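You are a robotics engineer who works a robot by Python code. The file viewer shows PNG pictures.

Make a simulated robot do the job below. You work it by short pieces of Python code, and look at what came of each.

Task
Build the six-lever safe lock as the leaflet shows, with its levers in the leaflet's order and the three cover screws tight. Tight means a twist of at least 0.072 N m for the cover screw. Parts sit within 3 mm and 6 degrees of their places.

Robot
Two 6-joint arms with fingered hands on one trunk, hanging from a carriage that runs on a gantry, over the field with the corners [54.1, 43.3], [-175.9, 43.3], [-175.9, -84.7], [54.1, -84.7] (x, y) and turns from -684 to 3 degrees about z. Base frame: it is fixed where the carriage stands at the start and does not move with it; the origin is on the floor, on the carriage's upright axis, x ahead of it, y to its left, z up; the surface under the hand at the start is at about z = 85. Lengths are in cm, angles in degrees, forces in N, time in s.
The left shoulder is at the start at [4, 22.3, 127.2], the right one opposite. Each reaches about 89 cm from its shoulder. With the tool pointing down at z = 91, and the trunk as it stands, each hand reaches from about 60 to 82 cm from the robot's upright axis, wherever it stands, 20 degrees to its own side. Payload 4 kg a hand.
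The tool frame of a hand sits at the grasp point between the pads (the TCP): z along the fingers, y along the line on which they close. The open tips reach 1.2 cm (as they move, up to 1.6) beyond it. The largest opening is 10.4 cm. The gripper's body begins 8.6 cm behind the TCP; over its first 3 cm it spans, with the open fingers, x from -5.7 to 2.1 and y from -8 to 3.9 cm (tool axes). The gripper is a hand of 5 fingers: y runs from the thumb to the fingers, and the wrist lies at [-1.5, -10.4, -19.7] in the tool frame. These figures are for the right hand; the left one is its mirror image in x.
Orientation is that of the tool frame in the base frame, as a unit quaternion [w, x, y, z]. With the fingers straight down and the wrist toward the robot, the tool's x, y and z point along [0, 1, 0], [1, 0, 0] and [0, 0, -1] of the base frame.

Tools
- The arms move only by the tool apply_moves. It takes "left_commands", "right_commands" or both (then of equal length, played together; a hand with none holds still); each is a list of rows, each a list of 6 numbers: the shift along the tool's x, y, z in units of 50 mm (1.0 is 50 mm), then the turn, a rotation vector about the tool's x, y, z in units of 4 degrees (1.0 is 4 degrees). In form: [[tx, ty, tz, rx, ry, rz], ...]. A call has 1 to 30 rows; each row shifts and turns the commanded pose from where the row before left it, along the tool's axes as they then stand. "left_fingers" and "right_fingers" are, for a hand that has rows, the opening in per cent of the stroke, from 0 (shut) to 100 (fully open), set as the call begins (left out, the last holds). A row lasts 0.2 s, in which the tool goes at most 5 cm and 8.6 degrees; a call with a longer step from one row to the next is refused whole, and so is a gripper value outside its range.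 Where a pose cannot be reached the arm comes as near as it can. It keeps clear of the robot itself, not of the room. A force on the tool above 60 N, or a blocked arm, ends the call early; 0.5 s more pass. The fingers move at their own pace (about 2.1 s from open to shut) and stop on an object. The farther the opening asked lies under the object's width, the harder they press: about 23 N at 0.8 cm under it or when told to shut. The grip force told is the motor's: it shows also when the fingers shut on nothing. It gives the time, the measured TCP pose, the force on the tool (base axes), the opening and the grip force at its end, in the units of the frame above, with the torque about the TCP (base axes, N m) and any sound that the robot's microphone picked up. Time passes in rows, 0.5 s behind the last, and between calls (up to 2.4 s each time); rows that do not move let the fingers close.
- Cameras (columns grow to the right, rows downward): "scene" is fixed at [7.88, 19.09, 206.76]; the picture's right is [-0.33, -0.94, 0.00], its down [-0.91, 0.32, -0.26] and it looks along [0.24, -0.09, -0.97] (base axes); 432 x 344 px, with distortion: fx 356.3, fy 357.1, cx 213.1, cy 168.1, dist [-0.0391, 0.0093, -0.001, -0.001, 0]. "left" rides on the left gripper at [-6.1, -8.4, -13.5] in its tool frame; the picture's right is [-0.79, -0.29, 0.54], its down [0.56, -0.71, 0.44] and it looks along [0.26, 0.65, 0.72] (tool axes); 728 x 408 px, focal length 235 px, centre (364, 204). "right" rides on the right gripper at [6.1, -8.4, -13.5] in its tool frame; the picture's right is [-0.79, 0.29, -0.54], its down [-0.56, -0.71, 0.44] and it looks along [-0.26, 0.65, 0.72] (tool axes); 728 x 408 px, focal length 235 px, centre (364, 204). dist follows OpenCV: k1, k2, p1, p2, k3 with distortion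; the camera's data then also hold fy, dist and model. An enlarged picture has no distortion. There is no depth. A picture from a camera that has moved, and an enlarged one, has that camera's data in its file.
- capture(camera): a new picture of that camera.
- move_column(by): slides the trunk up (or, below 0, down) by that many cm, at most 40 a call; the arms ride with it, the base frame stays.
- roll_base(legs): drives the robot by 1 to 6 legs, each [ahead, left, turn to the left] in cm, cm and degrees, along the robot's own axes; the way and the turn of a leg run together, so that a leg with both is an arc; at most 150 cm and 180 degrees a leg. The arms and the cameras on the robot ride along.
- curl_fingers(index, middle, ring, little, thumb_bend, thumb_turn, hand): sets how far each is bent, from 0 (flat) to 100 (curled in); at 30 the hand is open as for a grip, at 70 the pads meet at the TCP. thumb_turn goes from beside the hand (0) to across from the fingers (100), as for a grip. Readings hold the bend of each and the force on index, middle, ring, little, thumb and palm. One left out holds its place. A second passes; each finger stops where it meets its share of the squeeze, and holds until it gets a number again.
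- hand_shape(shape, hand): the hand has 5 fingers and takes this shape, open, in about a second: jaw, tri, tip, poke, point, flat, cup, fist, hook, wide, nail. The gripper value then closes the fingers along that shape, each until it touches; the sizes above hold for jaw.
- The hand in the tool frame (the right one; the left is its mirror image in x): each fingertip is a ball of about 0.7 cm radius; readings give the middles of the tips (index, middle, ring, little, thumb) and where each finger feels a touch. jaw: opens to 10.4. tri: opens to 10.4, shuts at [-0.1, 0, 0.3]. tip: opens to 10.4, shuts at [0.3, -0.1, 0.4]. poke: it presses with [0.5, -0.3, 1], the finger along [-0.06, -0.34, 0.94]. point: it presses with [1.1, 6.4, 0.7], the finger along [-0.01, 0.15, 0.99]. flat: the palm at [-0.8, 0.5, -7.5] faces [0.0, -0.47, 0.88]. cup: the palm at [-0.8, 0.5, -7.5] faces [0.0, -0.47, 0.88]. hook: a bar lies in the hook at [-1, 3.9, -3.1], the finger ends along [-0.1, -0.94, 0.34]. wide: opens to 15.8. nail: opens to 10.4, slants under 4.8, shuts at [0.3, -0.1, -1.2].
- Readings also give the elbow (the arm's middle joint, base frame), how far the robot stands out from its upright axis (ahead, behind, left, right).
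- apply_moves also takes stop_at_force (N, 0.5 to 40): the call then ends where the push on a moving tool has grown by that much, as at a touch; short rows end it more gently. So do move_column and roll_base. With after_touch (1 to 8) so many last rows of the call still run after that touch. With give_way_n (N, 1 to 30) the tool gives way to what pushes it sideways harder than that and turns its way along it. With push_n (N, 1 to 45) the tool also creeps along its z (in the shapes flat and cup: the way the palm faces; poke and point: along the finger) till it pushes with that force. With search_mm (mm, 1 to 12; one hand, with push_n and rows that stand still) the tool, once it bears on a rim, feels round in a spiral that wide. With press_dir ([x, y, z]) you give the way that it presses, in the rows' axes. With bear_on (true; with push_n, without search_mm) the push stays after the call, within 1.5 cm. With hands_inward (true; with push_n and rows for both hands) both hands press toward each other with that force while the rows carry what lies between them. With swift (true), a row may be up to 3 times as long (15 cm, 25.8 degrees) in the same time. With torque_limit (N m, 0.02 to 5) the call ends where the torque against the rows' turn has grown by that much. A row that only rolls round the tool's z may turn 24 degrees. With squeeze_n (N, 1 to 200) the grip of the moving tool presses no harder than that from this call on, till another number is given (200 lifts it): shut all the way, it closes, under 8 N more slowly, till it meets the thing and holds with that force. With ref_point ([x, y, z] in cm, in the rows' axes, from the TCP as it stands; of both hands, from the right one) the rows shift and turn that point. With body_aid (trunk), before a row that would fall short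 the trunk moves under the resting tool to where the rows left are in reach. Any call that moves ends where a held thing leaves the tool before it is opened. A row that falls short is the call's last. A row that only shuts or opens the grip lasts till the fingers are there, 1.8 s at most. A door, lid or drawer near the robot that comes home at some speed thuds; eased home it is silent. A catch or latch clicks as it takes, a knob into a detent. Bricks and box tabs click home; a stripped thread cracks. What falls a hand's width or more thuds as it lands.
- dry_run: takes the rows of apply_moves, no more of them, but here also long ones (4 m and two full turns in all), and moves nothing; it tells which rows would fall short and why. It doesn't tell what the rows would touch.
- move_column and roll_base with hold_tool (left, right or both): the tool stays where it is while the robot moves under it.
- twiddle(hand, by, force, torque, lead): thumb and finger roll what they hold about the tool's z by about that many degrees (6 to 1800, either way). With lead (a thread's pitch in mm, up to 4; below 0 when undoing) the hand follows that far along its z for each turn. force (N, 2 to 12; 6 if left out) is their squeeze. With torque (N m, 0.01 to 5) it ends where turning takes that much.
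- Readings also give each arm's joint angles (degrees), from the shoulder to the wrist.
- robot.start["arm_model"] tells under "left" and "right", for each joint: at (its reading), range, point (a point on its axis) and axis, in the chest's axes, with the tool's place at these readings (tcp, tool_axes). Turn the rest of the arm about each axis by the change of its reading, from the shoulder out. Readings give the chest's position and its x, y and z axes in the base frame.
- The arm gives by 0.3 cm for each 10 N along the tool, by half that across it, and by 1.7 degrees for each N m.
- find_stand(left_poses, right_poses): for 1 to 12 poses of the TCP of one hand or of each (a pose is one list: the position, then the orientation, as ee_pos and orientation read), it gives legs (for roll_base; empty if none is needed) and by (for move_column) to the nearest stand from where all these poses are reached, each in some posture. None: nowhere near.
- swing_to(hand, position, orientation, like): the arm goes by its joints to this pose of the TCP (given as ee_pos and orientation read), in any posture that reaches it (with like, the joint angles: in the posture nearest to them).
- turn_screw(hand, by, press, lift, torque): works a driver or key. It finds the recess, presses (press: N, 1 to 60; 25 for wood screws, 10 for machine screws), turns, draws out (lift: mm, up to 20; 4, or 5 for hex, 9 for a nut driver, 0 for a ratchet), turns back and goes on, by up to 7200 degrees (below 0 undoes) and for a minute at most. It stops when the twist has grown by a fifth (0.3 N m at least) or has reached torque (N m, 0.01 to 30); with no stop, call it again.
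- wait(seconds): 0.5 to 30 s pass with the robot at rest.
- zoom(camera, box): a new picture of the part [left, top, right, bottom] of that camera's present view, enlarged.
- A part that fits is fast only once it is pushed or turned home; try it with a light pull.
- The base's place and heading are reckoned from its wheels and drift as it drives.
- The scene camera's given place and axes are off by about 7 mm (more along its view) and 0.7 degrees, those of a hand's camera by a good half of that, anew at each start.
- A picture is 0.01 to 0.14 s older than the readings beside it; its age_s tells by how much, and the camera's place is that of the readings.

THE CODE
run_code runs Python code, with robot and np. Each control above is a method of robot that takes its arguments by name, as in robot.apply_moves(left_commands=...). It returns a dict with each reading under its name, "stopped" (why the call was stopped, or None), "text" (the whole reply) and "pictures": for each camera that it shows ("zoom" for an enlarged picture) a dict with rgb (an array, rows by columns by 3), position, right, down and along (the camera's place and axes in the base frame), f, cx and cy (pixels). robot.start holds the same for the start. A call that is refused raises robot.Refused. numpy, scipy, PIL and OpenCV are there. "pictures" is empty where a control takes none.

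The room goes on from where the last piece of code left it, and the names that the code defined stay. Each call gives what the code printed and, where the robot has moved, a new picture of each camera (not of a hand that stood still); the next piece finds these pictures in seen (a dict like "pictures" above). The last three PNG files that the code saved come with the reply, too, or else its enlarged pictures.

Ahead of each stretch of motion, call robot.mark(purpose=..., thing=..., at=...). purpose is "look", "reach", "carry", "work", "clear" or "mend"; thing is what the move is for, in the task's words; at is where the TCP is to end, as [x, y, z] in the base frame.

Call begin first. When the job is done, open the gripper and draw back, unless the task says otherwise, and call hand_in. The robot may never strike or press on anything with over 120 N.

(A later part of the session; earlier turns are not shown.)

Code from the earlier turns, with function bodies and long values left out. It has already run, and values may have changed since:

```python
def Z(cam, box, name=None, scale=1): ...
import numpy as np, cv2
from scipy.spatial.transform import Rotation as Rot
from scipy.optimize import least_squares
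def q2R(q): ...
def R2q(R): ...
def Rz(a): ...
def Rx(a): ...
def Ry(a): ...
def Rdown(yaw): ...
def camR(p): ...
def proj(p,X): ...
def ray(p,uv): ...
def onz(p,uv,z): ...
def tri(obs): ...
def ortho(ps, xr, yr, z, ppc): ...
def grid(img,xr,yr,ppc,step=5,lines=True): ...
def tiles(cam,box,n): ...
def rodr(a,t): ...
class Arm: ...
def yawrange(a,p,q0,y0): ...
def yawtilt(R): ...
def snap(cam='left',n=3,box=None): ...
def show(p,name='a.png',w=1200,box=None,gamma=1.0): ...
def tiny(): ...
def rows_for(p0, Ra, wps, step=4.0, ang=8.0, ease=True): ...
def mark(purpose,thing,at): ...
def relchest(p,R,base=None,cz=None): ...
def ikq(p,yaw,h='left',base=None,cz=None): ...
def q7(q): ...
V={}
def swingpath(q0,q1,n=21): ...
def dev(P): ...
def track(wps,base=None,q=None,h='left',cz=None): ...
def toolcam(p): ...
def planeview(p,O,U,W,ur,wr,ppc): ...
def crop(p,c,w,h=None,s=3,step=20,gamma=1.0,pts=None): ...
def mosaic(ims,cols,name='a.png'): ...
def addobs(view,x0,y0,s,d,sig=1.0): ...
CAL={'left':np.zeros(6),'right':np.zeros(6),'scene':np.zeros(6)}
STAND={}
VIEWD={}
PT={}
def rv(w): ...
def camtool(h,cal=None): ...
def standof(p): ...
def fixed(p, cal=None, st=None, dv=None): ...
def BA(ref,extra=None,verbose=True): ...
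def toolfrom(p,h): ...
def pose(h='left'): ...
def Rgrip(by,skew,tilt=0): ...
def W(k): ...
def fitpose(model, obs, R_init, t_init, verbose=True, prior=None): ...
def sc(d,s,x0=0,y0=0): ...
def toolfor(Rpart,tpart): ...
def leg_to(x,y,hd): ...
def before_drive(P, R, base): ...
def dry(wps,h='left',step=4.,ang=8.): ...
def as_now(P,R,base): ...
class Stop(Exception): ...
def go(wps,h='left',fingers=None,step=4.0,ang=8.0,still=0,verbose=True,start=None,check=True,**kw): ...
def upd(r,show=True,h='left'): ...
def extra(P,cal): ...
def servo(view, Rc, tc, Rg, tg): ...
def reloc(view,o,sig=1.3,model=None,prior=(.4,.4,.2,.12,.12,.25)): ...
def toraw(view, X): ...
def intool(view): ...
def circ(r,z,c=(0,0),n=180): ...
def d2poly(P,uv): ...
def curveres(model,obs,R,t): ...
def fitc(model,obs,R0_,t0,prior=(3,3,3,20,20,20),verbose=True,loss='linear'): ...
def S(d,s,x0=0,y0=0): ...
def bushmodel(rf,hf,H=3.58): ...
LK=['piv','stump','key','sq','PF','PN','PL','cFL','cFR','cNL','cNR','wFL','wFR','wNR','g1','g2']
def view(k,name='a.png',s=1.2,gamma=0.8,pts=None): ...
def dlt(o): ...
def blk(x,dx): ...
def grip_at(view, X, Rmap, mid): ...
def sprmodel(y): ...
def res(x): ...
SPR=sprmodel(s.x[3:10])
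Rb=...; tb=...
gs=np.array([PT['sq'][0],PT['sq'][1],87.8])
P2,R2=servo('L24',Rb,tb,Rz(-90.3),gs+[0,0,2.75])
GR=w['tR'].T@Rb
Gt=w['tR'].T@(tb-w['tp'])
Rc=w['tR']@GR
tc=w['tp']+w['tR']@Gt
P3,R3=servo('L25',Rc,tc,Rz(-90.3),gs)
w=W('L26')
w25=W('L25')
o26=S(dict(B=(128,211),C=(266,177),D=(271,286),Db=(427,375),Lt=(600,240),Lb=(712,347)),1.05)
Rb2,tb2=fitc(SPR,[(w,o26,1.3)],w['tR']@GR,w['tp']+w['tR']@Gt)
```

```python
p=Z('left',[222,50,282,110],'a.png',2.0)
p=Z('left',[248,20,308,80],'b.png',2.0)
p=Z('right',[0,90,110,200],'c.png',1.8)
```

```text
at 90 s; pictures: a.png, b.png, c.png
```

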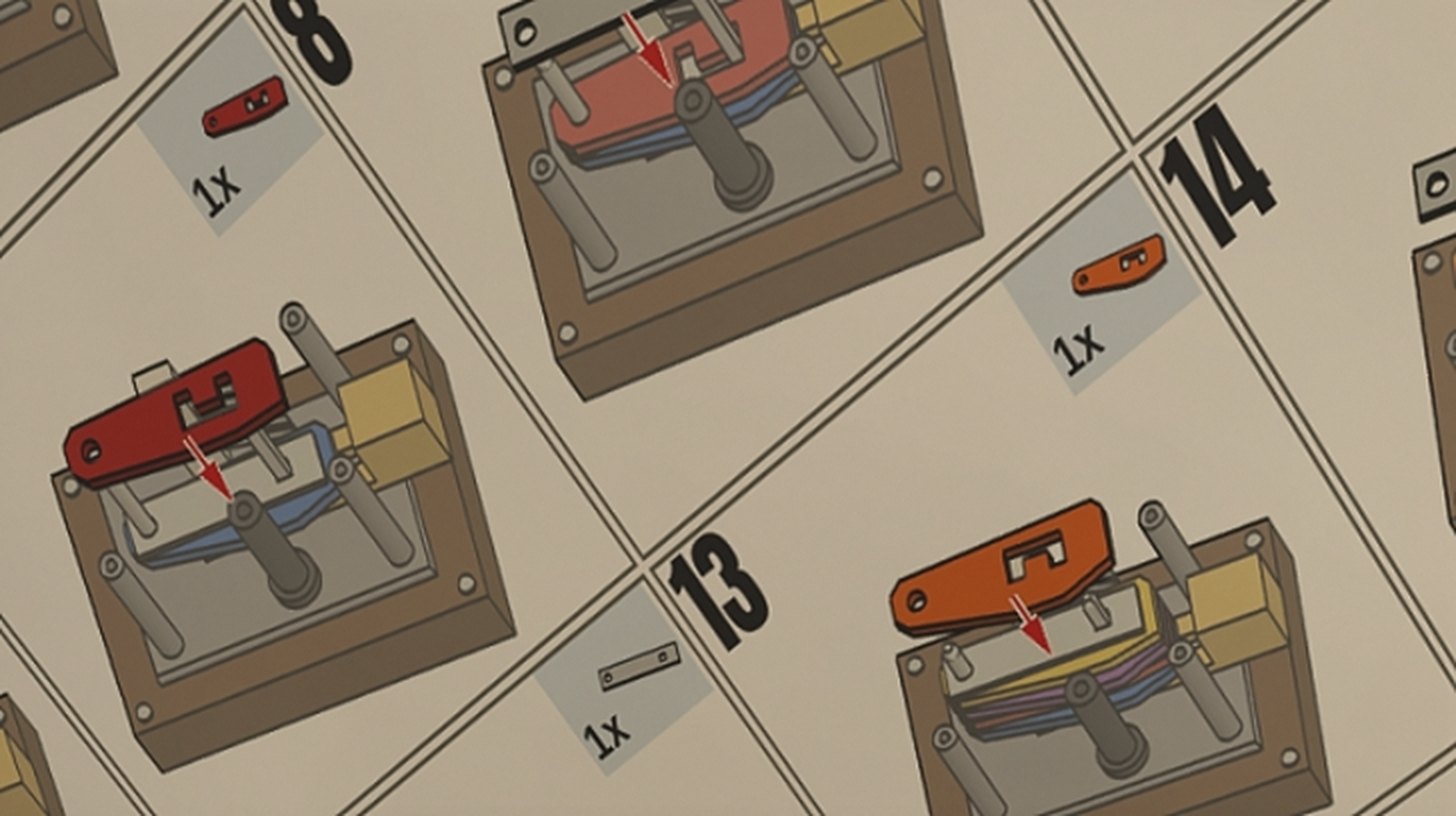

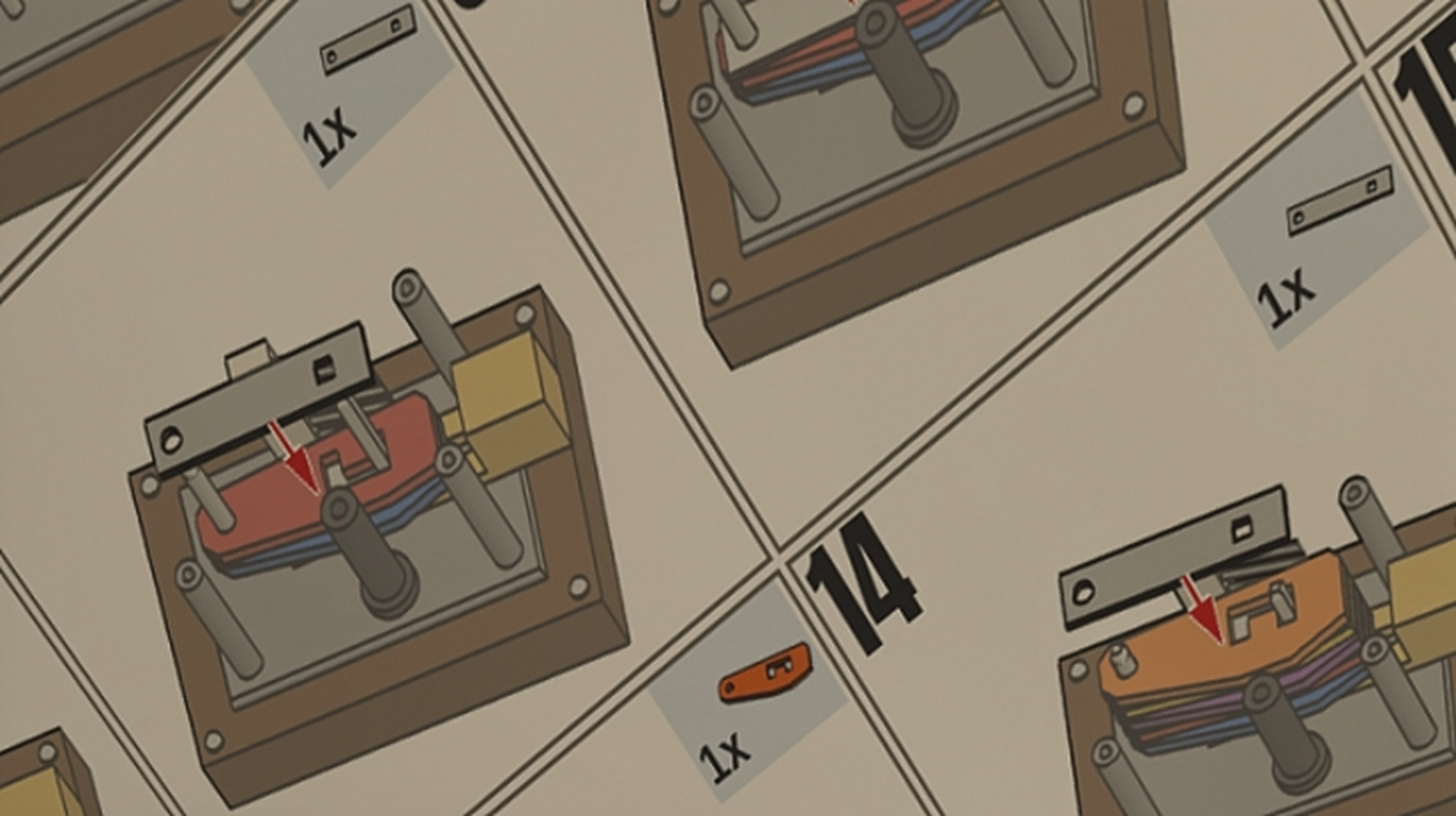

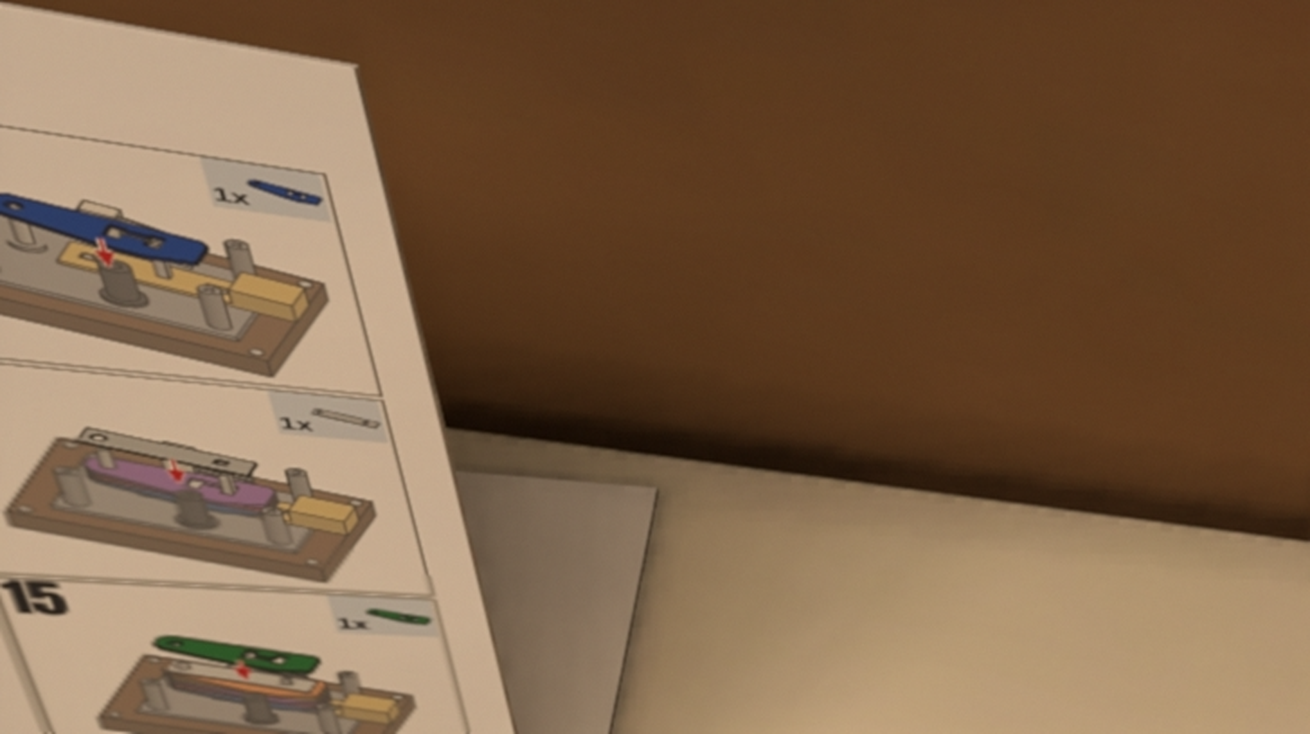

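```python
for o,cs in ((dict(wFL=(150,485),wFR=(525,314),wNR=(579,586),wNL=(213,741),PF=(407,288),PN=(449,458),PL=(188,575),bushtop=(339,509),stump=(346,400)),[(226,358),(266,339)]),
             (dict(wFL=(71,485),wFR=(401,344),wNR=(467,583),wNL=(144,712),PF=(293,319),PN=(341,469),PL=(111,565),bushtop=(243,510)),[(133,376),(167,361)])):
    f=dlt(o)
    for c_ in cs:
        s=least_squares(lambda x:(f([x[0],x[1],87.8+3.8])[0]-c_),[36,0]); print(s.x-PT['sq'][:2])
tiny()
```

```text
dlt res [0.8 0.4 0.7 0.7 2.9 1.9 1.3 1.9 7.6]
[0.808 0.95 ]
[ 0.809 -0.816]
dlt res [0.3 0.2 0.  0.4 0.4 0.6 0.6 1.8]
[0.687 0.862]
[ 0.683 -0.839]
at 90 s; pictures: t.png
```

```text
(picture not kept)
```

```python
mark('work','spring pack',P3)
r=upd(robot.apply_moves(left_commands=[[0]*6]*8,left_fingers=0,squeeze_n=20,push_n=6)); print(r['left_ft_force'],r['left_wrist_torque'])
V['L27']=snap('left',6,[330,215,540,350]); V['L27']['stand']=7
view('L27',s=1.05,gamma=0.8)
```

```text
t=92.0 stop=None pos=[36.34, 0.88, 91.76] ypr=[17.  -0.6 -1. ] F=[-0.83, -0.39, 0.36] open=0.72 grip=20.2
  | left_touch: [[-0.48, 0.36, 0.3], -, -, -, [-0.07, -0.68, 0.25]]
[0.2, -0.2, 0.4] [0.0, 0.01, -0.01]
at 92 s; pictures: scene, left, a.png
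```

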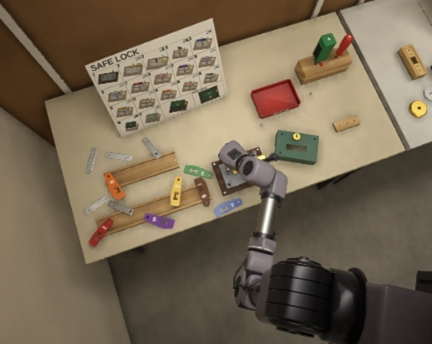

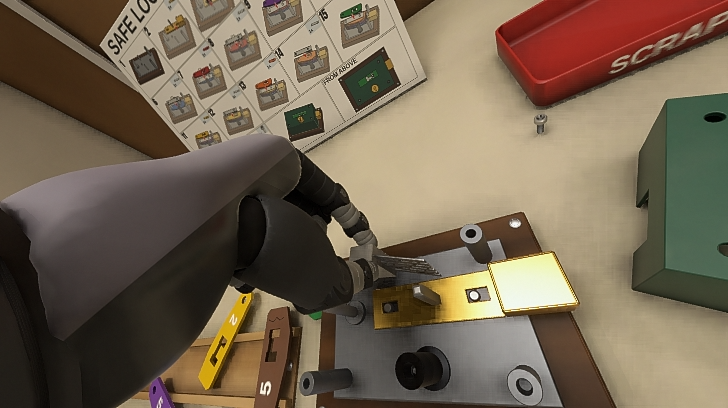

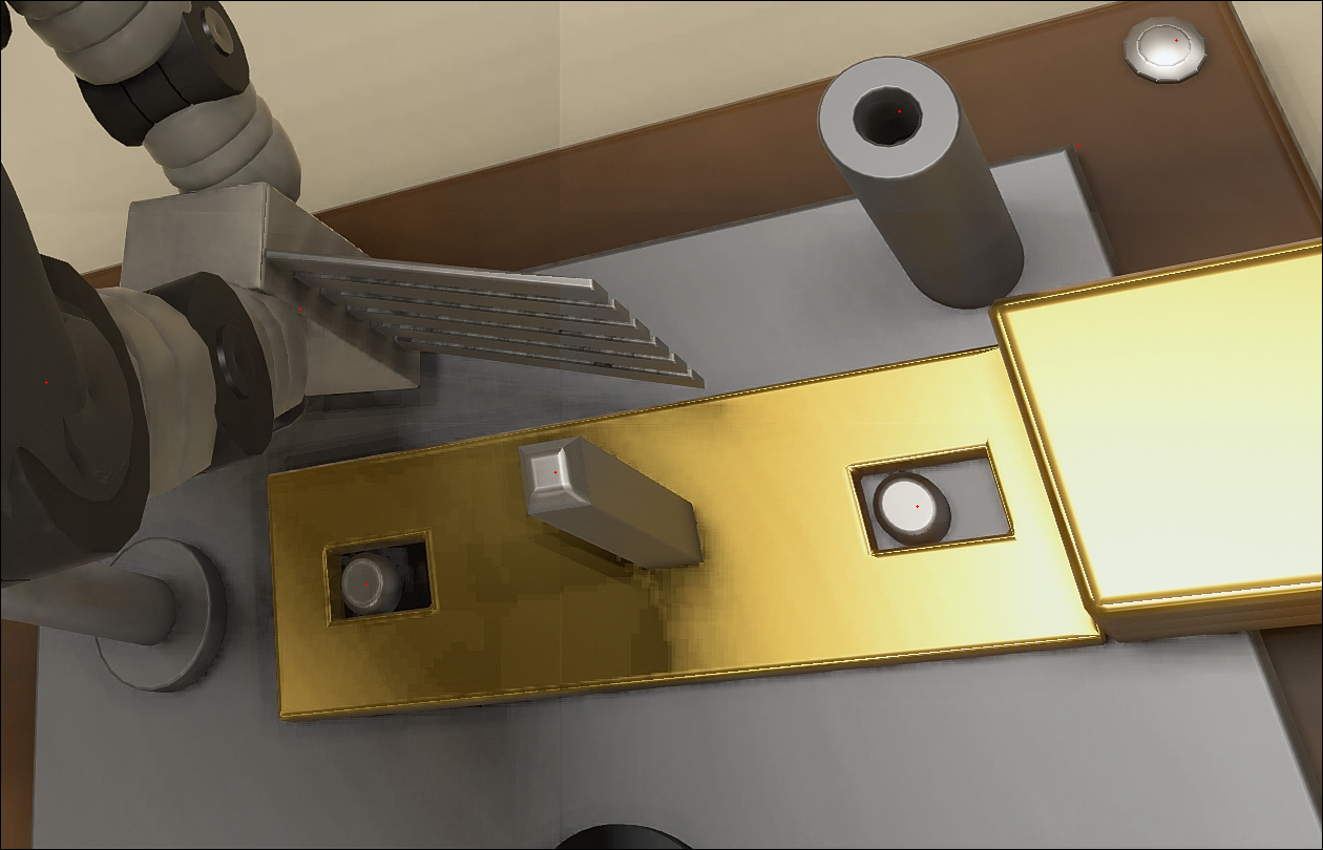

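```python
reloc('L27',sc(dict(stump=(547,469),g1=(364,582),g2=(907,506),PF=(887,116),cFR=(1068,150),wFR=(1163,45)),1.05))
w=W('L27')
o27=S(dict(B=(129,203),C=(268,184),D=(264,293),Db=(419,386),Lt=(592,279),Lb=(703,387)),1.05)
Rb2,tb2=fitc(SPR,[(w,o27,1.3)],w['tR']@GR,w['tp']+w['tR']@Gt,prior=(3,3,0.1,20,20,20)); print(tb2-gs, Rb2@SPR['Lb']+tb2)
tiny()
```

```text
reloc L27 [-0.073 -0.121  0.173  0.038 -0.098  0.095] px [2.2 0.8 1.1 0.5 1.6 1.3]
t [36.291  0.702 88.65 ] ypr [-96.239   0.442  -1.761] rms 1.55 max 2.4 sd [0.02 0.02 0.03 0.21 0.22 0.18]
[-0.055  0.025  0.85 ] [34.95  -3.531 88.982]
at 92 s; pictures: t.png
```

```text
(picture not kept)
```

```python
P3,R3=servo('L27',Rb2,tb2,Rz(-93),gs+[0,0,-0.25])
r=go([(P3,R3,0.25)],ang=1,stop_at_force=4)
r=upd(robot.apply_moves(left_commands=[[0]*6]*2,left_fingers=0,squeeze_n=4))
V['L28']=snap('left',6,[330,215,540,350]); V['L28']['stand']=7
view('L28',s=1.05,gamma=0.8)
```

```text
t=93.5 stop=stopped in row 5 (left hand): the force on the tool changed by as much as was asked; the commanded pose now lies on the row's line, as far along as the tool got pos=[36.39, 0.76, 91.05] ypr=[19.1 -1.5 -1.9] F=[-1.0, 0.3, 1.1] open=0.72 grip=19.7
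  | left_touch: [[-0.5, 0.44, 0.3], -, -, -, [-0.17, -0.68, 0.19]]
  | stopped in row 5 (left hand): the force on the tool changed by as much as was asked; the commanded pose now lies on the row's line, as far along as the tool got
t=94.4 stop=None pos=[36.33, 0.93, 91.04] ypr=[19.4 -1.6 -1.9] F=[-1.52, 1.23, 1.39] open=0.78 grip=5.0
  | left_touch: [[-0.51, 0.43, 0.39], -, -, -, [-0.22, -0.8, 0.3]]
at 94 s; pictures: scene, left, a.png
```

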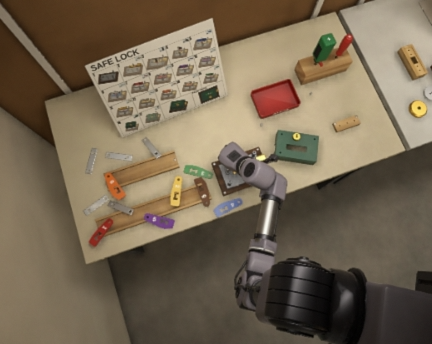

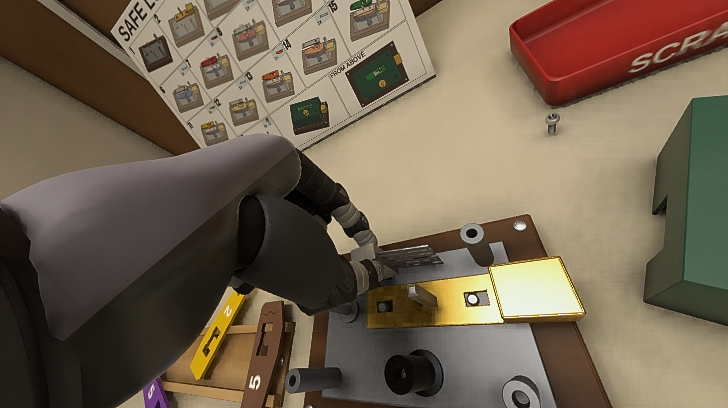

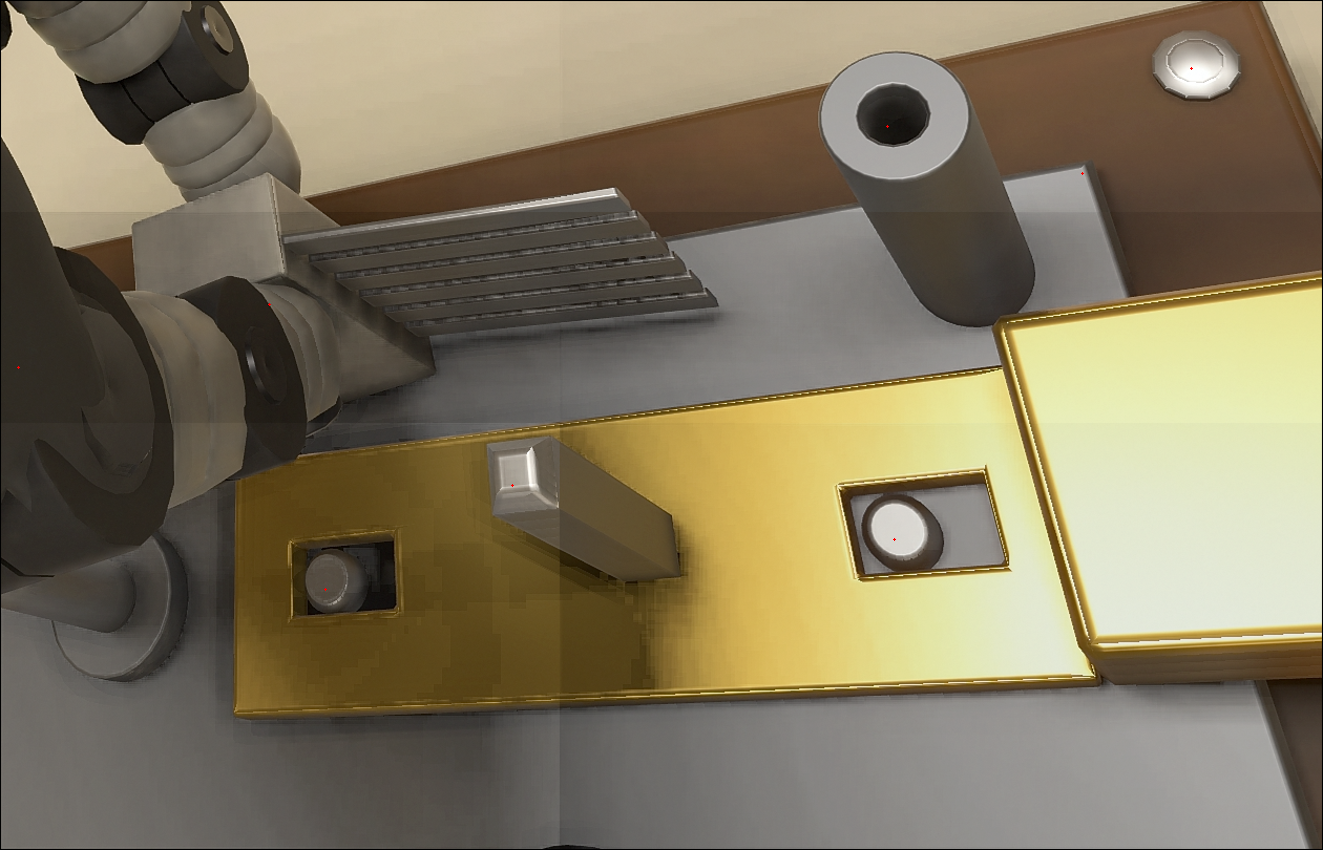

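```python
reloc('L28',sc(dict(stump=(516,471),g1=(327,579),g2=(897,529),PF=(893,114),cFR=(1083,166),wFR=(1195,61)),1.05))
w=W('L28')
o28=S(dict(B=(132,224),C=(270,172),D=(285,280),Db=(434,372),Lt=(617,188),Lb=(718,306)),1.05)
Rb2,tb2=fitc(SPR,[(w,o28,1.3)],w['tR']@GR,w['tp']+w['tR']@Gt,prior=(3,3,0.1,20,20,20)); print(tb2-gs, Rb2@SPR['Lb']+tb2)
tiny()
```

```text
reloc L28 [-0.111  0.055 -0.016 -0.135 -0.081  0.137] px [0.7 0.9 0.8 1.1 2.4 0.6]
t [36.325  0.64  87.952] ypr [-81.912   0.873   0.253] rms 1.46 max 3.6 sd [0.02 0.02 0.03 0.22 0.23 0.2 ]
[-0.021 -0.037  0.152] [36.061 -3.797 88.221]
at 94 s; pictures: t.png
```

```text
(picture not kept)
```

```python
P3,R3=servo('L28',Rb2,tb2,Rz(-91.5),gs+[0,0,0.0])
r=go([(P3,R3,0.25)],ang=3,still=1)
V['L29']=snap('left',6,[330,215,540,350]); V['L29']['stand']=7
view('L29',s=1.05,gamma=0.8)
```

```text
t=95.6 stop=None pos=[36.53, 0.93, 91.01] ypr=[ 9.8 -1.3 -3. ] F=[-0.1, -0.2, 2.5] open=1.0 grip=4.1
  | left_touch: [[-0.53, 0.41, 0.49], -, -, -, [-0.17, -0.77, 0.38]]
at 96 s; pictures: scene, left, a.png
```

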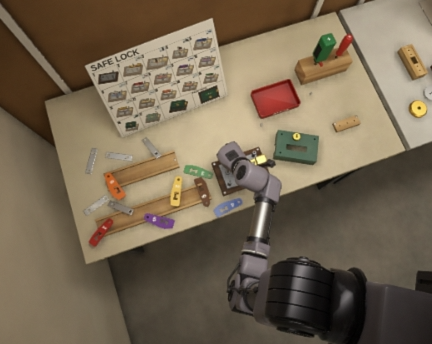

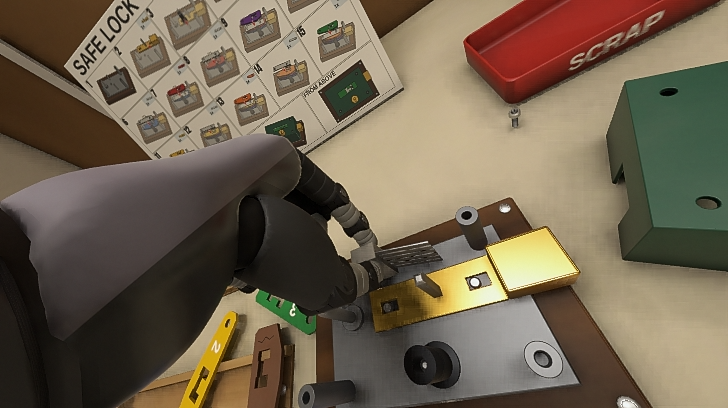

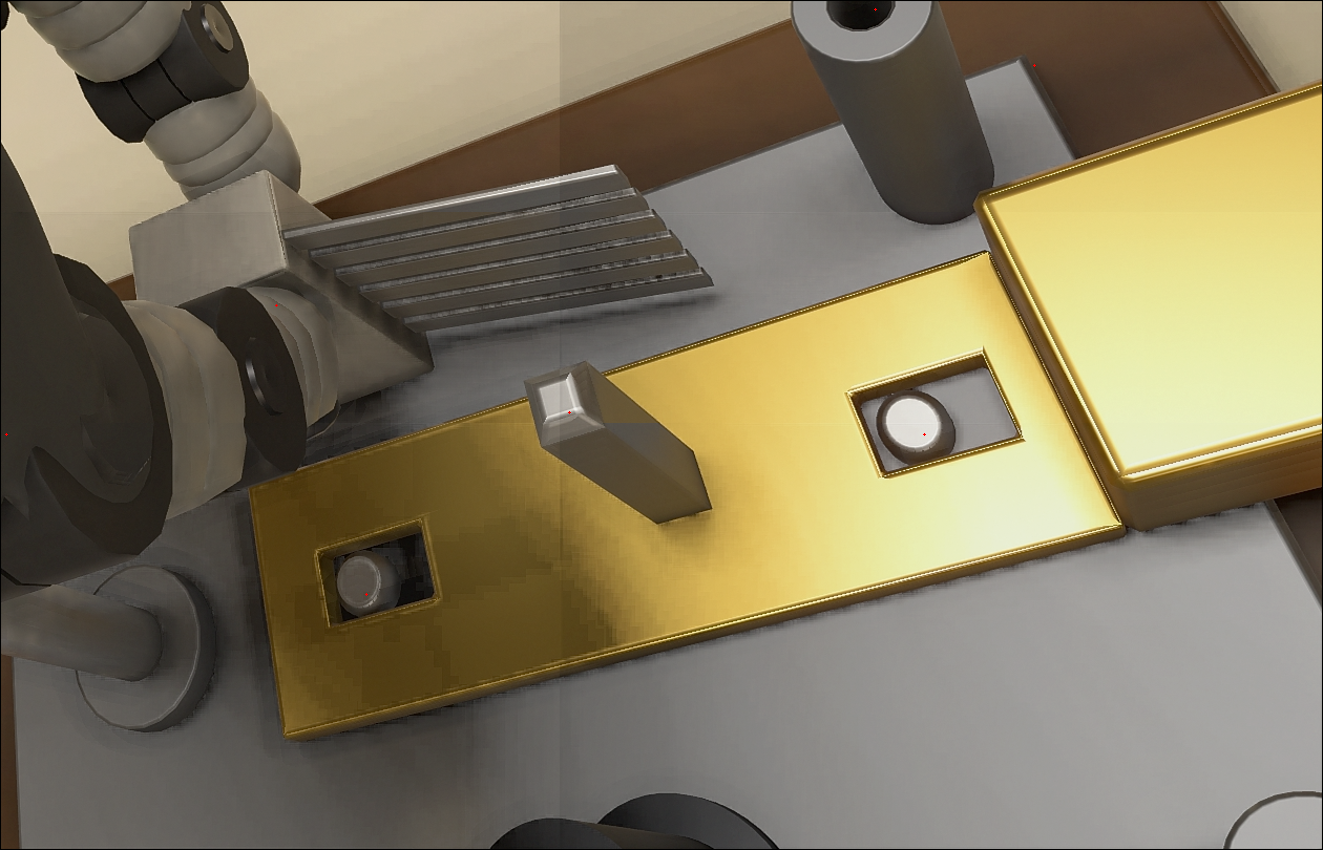

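```python
reloc('L29',sc(dict(stump=(556,398),g1=(359,581),g2=(911,422),cFR=(1022,61)),1.05))
w=W('L29')
o29=S(dict(B=(129,229),C=(266,169),D=(287,276),Db=(434,368),Lt=(615,165),Lb=(712,286)),1.05)
Rb2,tb2=fitc(SPR,[(w,o29,1.3)],w['tR']@GR,w['tp']+w['tR']@Gt,prior=(3,3,0.1,20,20,20)); print(tb2-gs, Rb2@SPR['Lb']+tb2)
tiny()
```

```text
reloc L29 [-0.176 -0.075  0.052 -0.007 -0.083  0.194] px [1.  0.4 1.3 1.7]
t [36.343  0.642 87.904] ypr [-88.308   0.298   0.3  ] rms 1.62 max 4.1 sd [0.02 0.02 0.04 0.22 0.23 0.2 ]
[-0.002 -0.035  0.104] [35.587 -3.735 88.216]
at 96 s; pictures: t.png
```

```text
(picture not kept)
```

```python
P3,R3=servo('L29',Rb2,tb2,Rz(-2.8)@Rb2,tb2)
r=go([(P3,R3)],verbose=False)
mark('clear','spring pack',P3+[0,0,5])
r=upd(robot.apply_moves(left_commands=[[0]*6],left_fingers=22))
p0,R_=pose()
r=go([(p0+[0,0,2],R_,1.2),(p0+[-1,0.5,5],Rdown(0),3)],ang=5)
V['L30']=snap('left',6,[340,215,560,390]); V['L30']['stand']=7
view('L30',s=1.0,gamma=0.8)
```

```text
t=97.8 stop=None pos=[36.54, 0.8, 90.88] ypr=[ 7.4 -1.4 -2.9] F=[0.05, -0.18, 0.98] open=2.29 grip=0.0
t=99.1 stop=None pos=[35.25, 1.35, 95.74] ypr=[-0.2  0.   0.2] F=[0.4, -0.6, 0.6] open=2.29 grip=0.0
at 99 s; pictures: scene, left, a.png
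```

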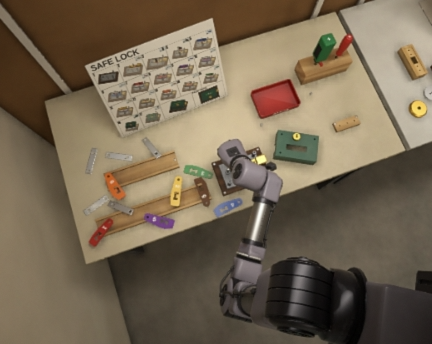

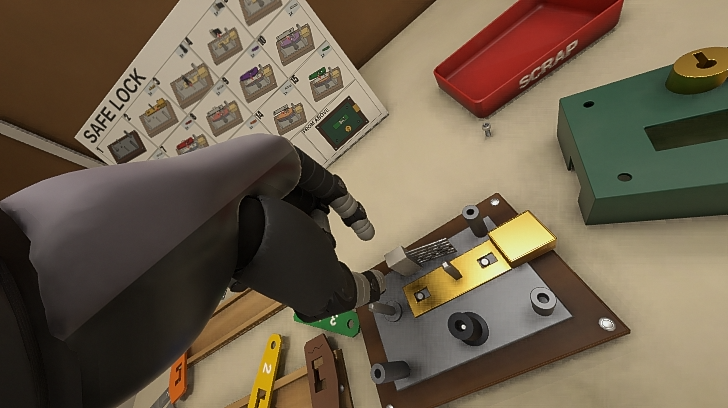

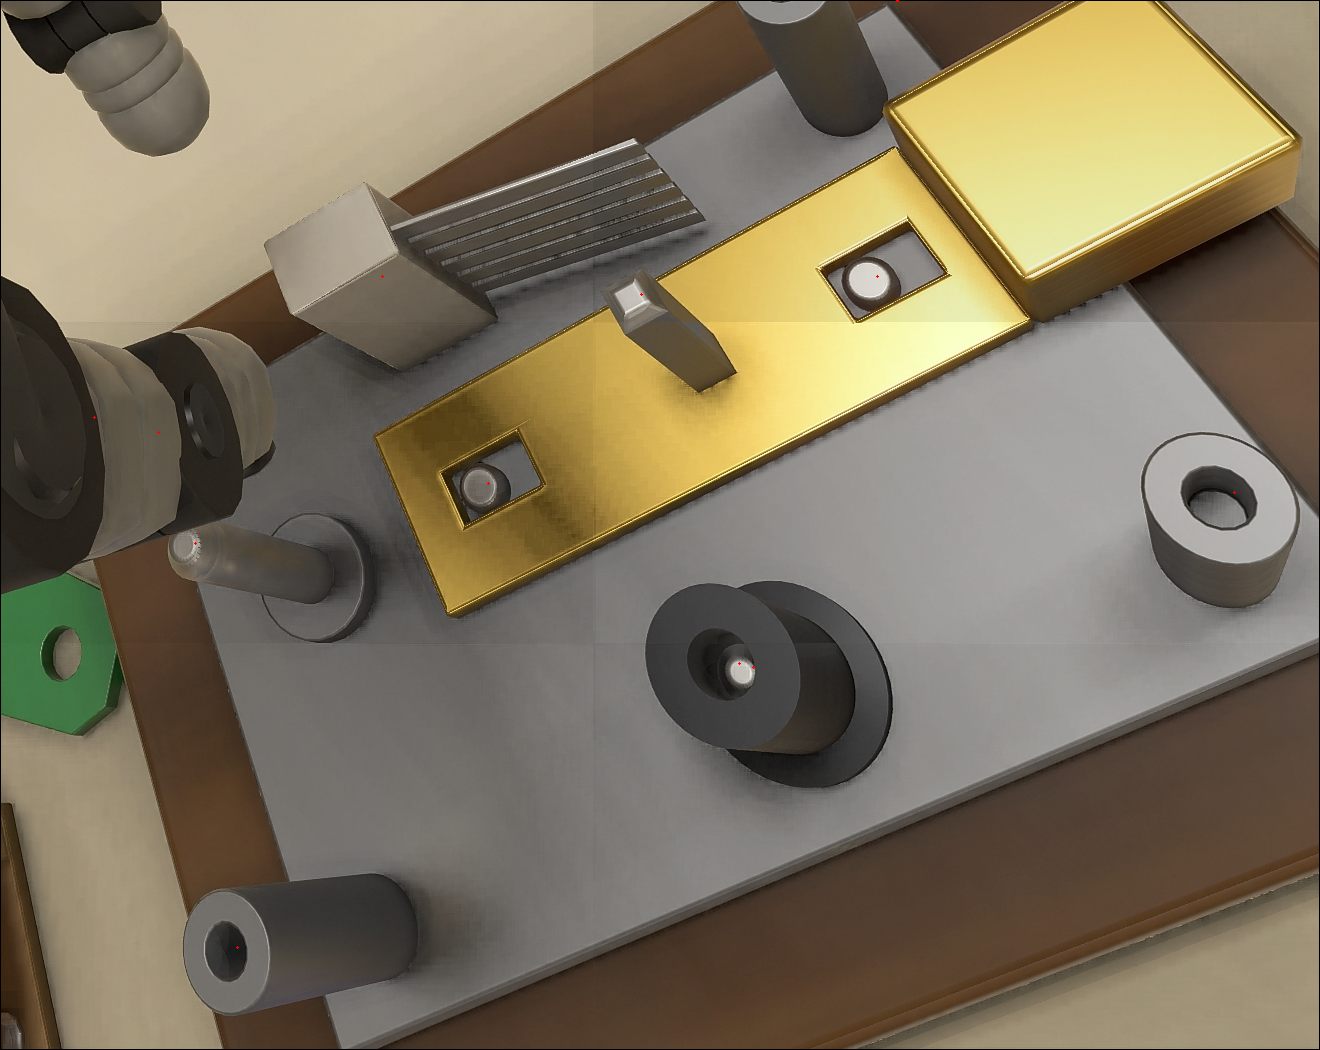

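```python
addobs('L30',0,0,1.0,dict(stump=(630,297),piv=(185,546),g1=(480,486),g2=(868,280),PN=(1219,498),PL=(226,951),key=(740,671),bushtop=(720,664),cFR=(890,8)),1.2)
addobs('L20',0,0,1.1,dict(stump=(429,206),g1=(334,386),g2=(670,221),PN=(814,359),bushtop=(445,493),cNR=(1021,492),cNL=(158,841)),1.2)
s=BA(1,extra,verbose=False); print(PT['bushtop'],PT['piv'],PT['stump'])
w=W('L30')
o30=S(dict(B=(264,244),C=(365,182),D=(401,254),A=(296,316),Db=(497,317),Ab=(399,370),Lt=(635,139),Lb=(706,219)),1.0)
Rsp,tsp=fitc(SPR,[(w,o30,1.3)],Rz(-90),gs); print(tsp-gs,Rsp@SPR['Lb']+tsp)
for k in ('A','B','C','D','Lt'): PT['sp'+k]=Rsp@SPR[k]+tsp
def o2w(uv,xr,yr,ppc): uv=np.array(uv,float); return np.c_[xr[1]-uv[:,1]/ppc,yr[1]-uv[:,0]/ppc]
out=o2w([(170,320),(366,233),(550,213),(994,240),(1049,285),(1060,385),(1016,440),(230,559),(193,529)],(19,27),(1,15),85)
gate=o2w([(345,347),(408,342),(414,392),(514,381),(510,329),(579,323),(592,447),(524,455),(522,437),(421,448),(422,466),(359,473)],(19,27),(1,15),85)
hc=o2w([(954,346)],(19,27),(1,15),85)[0]
d=gate[11]-gate[6]; ang=np.degrees(np.arctan2(d[1],d[0])); d2=out[0]-out[8]; print(ang,np.degrees(np.arctan2(d2[1],d2[0]))+90)
ang=96.3; B2=Rz(ang)[:2,:2]
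print((out-hc)@B2); print((gate-hc)@B2); print(hc)
w=W('L17c'); print(w['position'])
tiny()
```

```text
[29.955 -1.418 91.485] [33.707  4.117 91.848] [33.713 -2.613 91.78 ]
t [36.441  0.685 87.895] ypr [-90.476   0.483   0.967] rms 1.29 max 2.4 sd [0.02 0.02 0.06 0.23 0.24 0.21]
[0.096 0.008 0.095] [35.516 -3.661 88.182]
96.36717986426865 96.28000712569977
[[ 9.134 -1.316]
 [ 6.73  -2.08 ]
 [ 4.553 -2.077]
 [-0.605 -1.188]
 [-1.19  -0.591]
 [-1.189  0.593]
 [-0.604  1.179]
 [ 8.741  1.556]
 [ 9.135  1.157]]
[[ 7.123 -0.775]
 [ 6.38  -0.752]
 [ 6.374 -0.159]
 [ 5.19  -0.159]
 [ 5.17  -0.772]
 [ 4.355 -0.753]
 [ 4.363  0.714]
 [ 5.169  0.719]
 [ 5.169  0.506]
 [ 6.364  0.505]
 [ 6.376  0.716]
 [ 7.122  0.717]]
[22.929  3.776]
[ 24.136 -10.001 109.984]
at 99 s; pictures: t.png
```

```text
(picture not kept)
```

```python
w=W('L17')
print('wood corners',onz(w,np.array([[264,722],[1320,570]])/1.2,87.5),'table edge',onz(W('S14'),proj(W('S14'),[[20.4,4,85.5]]),85.5))
hc=onz(w,np.array([[536,955]])/1.2,85.92)[0]; print('blue hole',hc)
xr=(18,30); yr=(0,16)
a1=grid(ortho(W('S14'),xr,yr,85.5,60),xr,yr,60,1); a1.save('a.png')
for z in (86.6,89,92):
    print(z,ikq([22.6,4.5,z],-171.4))
print(PT['wNR'],PT['wNL'],PT['PL'],STAND[7],VIEWD['L30'])
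```

```text
wood corners [[26.642  8.071 87.5  ]
 [26.602 -9.032 87.5  ]] table edge [[20.4  4.  85.5]]
blue hole [23.     3.823 85.92 ]
86.6 (array([  -1.903,   15.412,   86.022,   40.195, -112.244, -136.252]), 0.0021422129579857737, 2.7563522683512645)
89 (array([  -3.219,   16.906,   91.927,   43.176, -115.   , -132.598]), 0.2500749855387015, 0.0)
92 (array([  -4.443,   19.176,   98.768,   47.704, -115.   , -127.583]), 2.1011707923152096, 0.0)
[27.288 -8.772 87.501] [27.352  7.542 87.504] [29.438  5.133 91.943] [ 0.229  0.101 -0.078] [-0.014 -0.054 -0.01  -0.034 -0.052  0.039]
at 99 s; pictures: a.png
```

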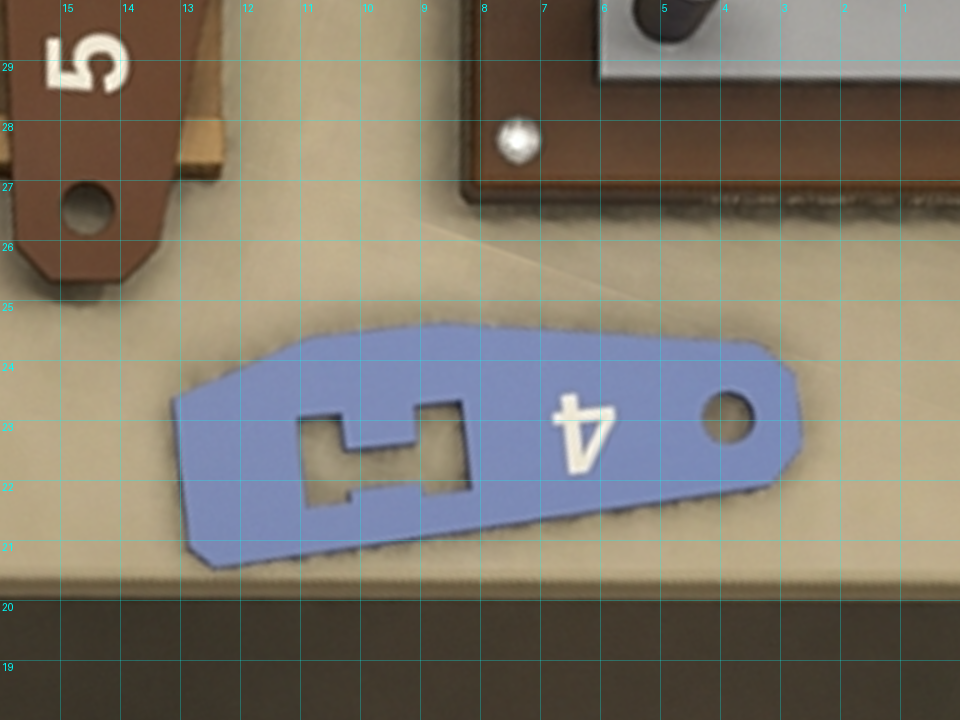

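```python
for cz in (150,152,154):
    print('chest',cz)
    track([([29,3,96],-55),([23,4.5,94],-115),([22.7,4.5,91],-155),([22.7,4.5,89],-171.4),([22.7,4.5,86.5],-171.4),([22.7,4.5,89.5],-171.4),([21.5,4.5,94.5],-120),([28,4,96],-60),([33.7,3.4,96],2),([33.7,3.4,89],2)],cz=cz)
```

```text
chest 150
[29  3 96] [-27.  30. 115.  35. -49. -14.] margin 29 err 0.00
[23.   4.5 94. ] [-21.  36. 109.  70. -74. -79.] margin 29 err 0.00
[22.7  4.5 91. ] [  -7.   22.   95.   55. -106. -116.] margin 9 err 0.00
[22.7  4.5 89. ] [  -2.   16.   87.   41. -113. -135.] margin 2 err 0.00
[22.7  4.5 86.5] [  -0.   14.   81.   38. -109. -139.] margin 6 err 0.00
[22.7  4.5 89.5] [  -2.   16.   89.   41. -114. -135.] margin 1 err 0.00
[21.5  4.5 94.5] [-22.  36. 111.  70. -77. -81.] margin 4 err 0.00
[28  4 96] [-30.  34. 116.  40. -47. -18.] margin 28 err 0.00
[33.7  3.4 96. ] [-18.  10. 107. -15. -60.  45.] margin 28 err 0.00
[33.7  3.4 89. ] [-16.   8.  92. -19. -47.  49.] margin 31 err 0.00
chest 152
[29  3 96] [-26.  27. 111.  35. -47. -17.] margin 32 err 0.00
[23.   4.5 94. ] [-20.  33. 105.  68. -75. -82.] margin 33 err 0.00
[22.7  4.5 91. ] [  -6.   21.   90.   52. -104. -120.] margin 11 err 0.00
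[22.7  4.5 89. ] [  -1.   15.   82.   39. -110. -138.] margin 5 err 0.00
[22.7  4.5 86.5] [   1.   13.   75.   36. -106. -142.] margin 9 err 0.00
[22.7  4.5 89.5] [  -1.   15.   83.   39. -111. -138.] margin 4 err 0.00
[21.5  4.5 94.5] [-21.  33. 107.  68. -78. -84.] margin 6 err 0.00
[28  4 96] [-28.  31. 112.  41. -46. -22.] margin 32 err 0.00
[33.7  3.4 96. ] [-18.  10. 103. -16. -57.  45.] margin 32 err 0.00
[33.7  3.4 89. ] [-15.   8.  87. -21. -44.  50.] margin 31 err 0.00
chest 154
[29  3 96] [-25.  25. 108.  36. -46. -21.] margin 34 err 0.00
[23.   4.5 94. ] [-18.  31. 101.  67. -75. -85.] margin 37 err 0.00
[22.7  4.5 91. ] [  -4.   19.   85.   50. -102. -123.] margin 13 err 0.00
[22.7  4.5 89. ] [   1.   14.   76.   37. -107. -141.] margin 8 err 0.00
[22.7  4.5 86.5] [   3.   13.   69.   35. -103. -145.] margin 12 err 0.00
[22.7  4.5 89.5] [   0.   14.   78.   37. -108. -140.] margin 7 err 0.00
[21.5  4.5 94.5] [-19.  30. 103.  66. -78. -88.] margin 9 err 0.00
[28  4 96] [-27.  28. 108.  41. -45. -26.] margin 36 err 0.00
[33.7  3.4 96. ] [-17.   9.  98. -17. -53.  47.] margin 32 err 0.00
[33.7  3.4 89. ] [-13.   7.  81. -23. -40.  52.] margin 30 err 0.00
at 99 s; pictures: none, as the robot has not moved
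```

```python
TH=0.39
LEV=dict(c=(0,0,TH),hole=circ(0.435,TH),p1=(-0.6,-1.185,TH),p2=(-1.19,-0.59,TH),p3=(-1.19,0.59,TH),p4=(-0.6,1.185,TH),t1=(8.74,1.556,TH),t2=(9.135,1.157,TH),
         edge=np.array([(-0.6,1.185,TH),(8.74,1.556,TH)]),tail=np.array([(9.135,1.157,TH),(9.135,-1.3,TH)]))
BLUE=dict(LEV,t3=(9.135,-1.316,TH),b2=(6.73,-2.08,TH),b1=(4.55,-2.08,TH),g1=(7.123,-0.765,TH),g2=(7.122,0.717,TH),g3=(4.36,-0.76,TH),g4=(4.36,0.715,TH))
Rlev=Rz(96.3); tlev=np.array([23.0,3.82,85.5])
gp=np.array([0.65,-0.09,0.66]); midT=np.array([0.11,0,0.38])
Pg,Rg=grip_at('L30',Rlev@gp+tlev+[-0.2,0,0],Rdown(96.3+90+2.3),midT); print(Pg,yawtilt(Rg))
mark('reach','blue lever',Pg)
r=upd(robot.move_column(by=3.5))
upd(robot.hand_shape(shape='tri',hand='left'),False)
r=go([([29,3,97],Rdown(-55)),([23,4.5,94],Rdown(-115)),(Pg+[-0.3,0,4.5],Rdown(-155)),(Pg+[-0.1,0,2.4],Rg)],fingers=32,still=2)
print(r['left_fingertips'],r['left_joint angles'])
V['L31']=snap('left',5,[330,210,560,400]); V['L31']['stand']=7
view('L31',s=1.15,gamma=0.8,pts=[Rlev@BLUE[k]+tlev for k in BLUE if np.ndim(BLUE[k])==1]+[PT[k] for k in LK])
```

```text
[22.562  4.607 86.564] [-171.361   -0.047   -0.042]
t=100.2 stop=None pos=[35.34, 1.34, 99.28] ypr=[-0.1  0.1  0.2] F=[0.1, 0.4, 0.1] open=2.29 grip=0.1
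t=106.5 stop=None pos=[22.16, 4.63, 88.91] ypr=[-171.3   -0.3    0.5] F=[-0.26, 0.32, -0.12] open=3.35 grip=0.0
[[-0.76, 2.5, 0.33], [0.93, 2.37, 0.41], [2.5, -0.7, -5.53], [4.2, -0.95, -6.18], [-0.04, -2.53, 0.28]] [-1.9, 15.0, 0.0, 83.8, 39.9, -110.4, -137.8]
at 106 s; pictures: scene, right, left, a.png
```

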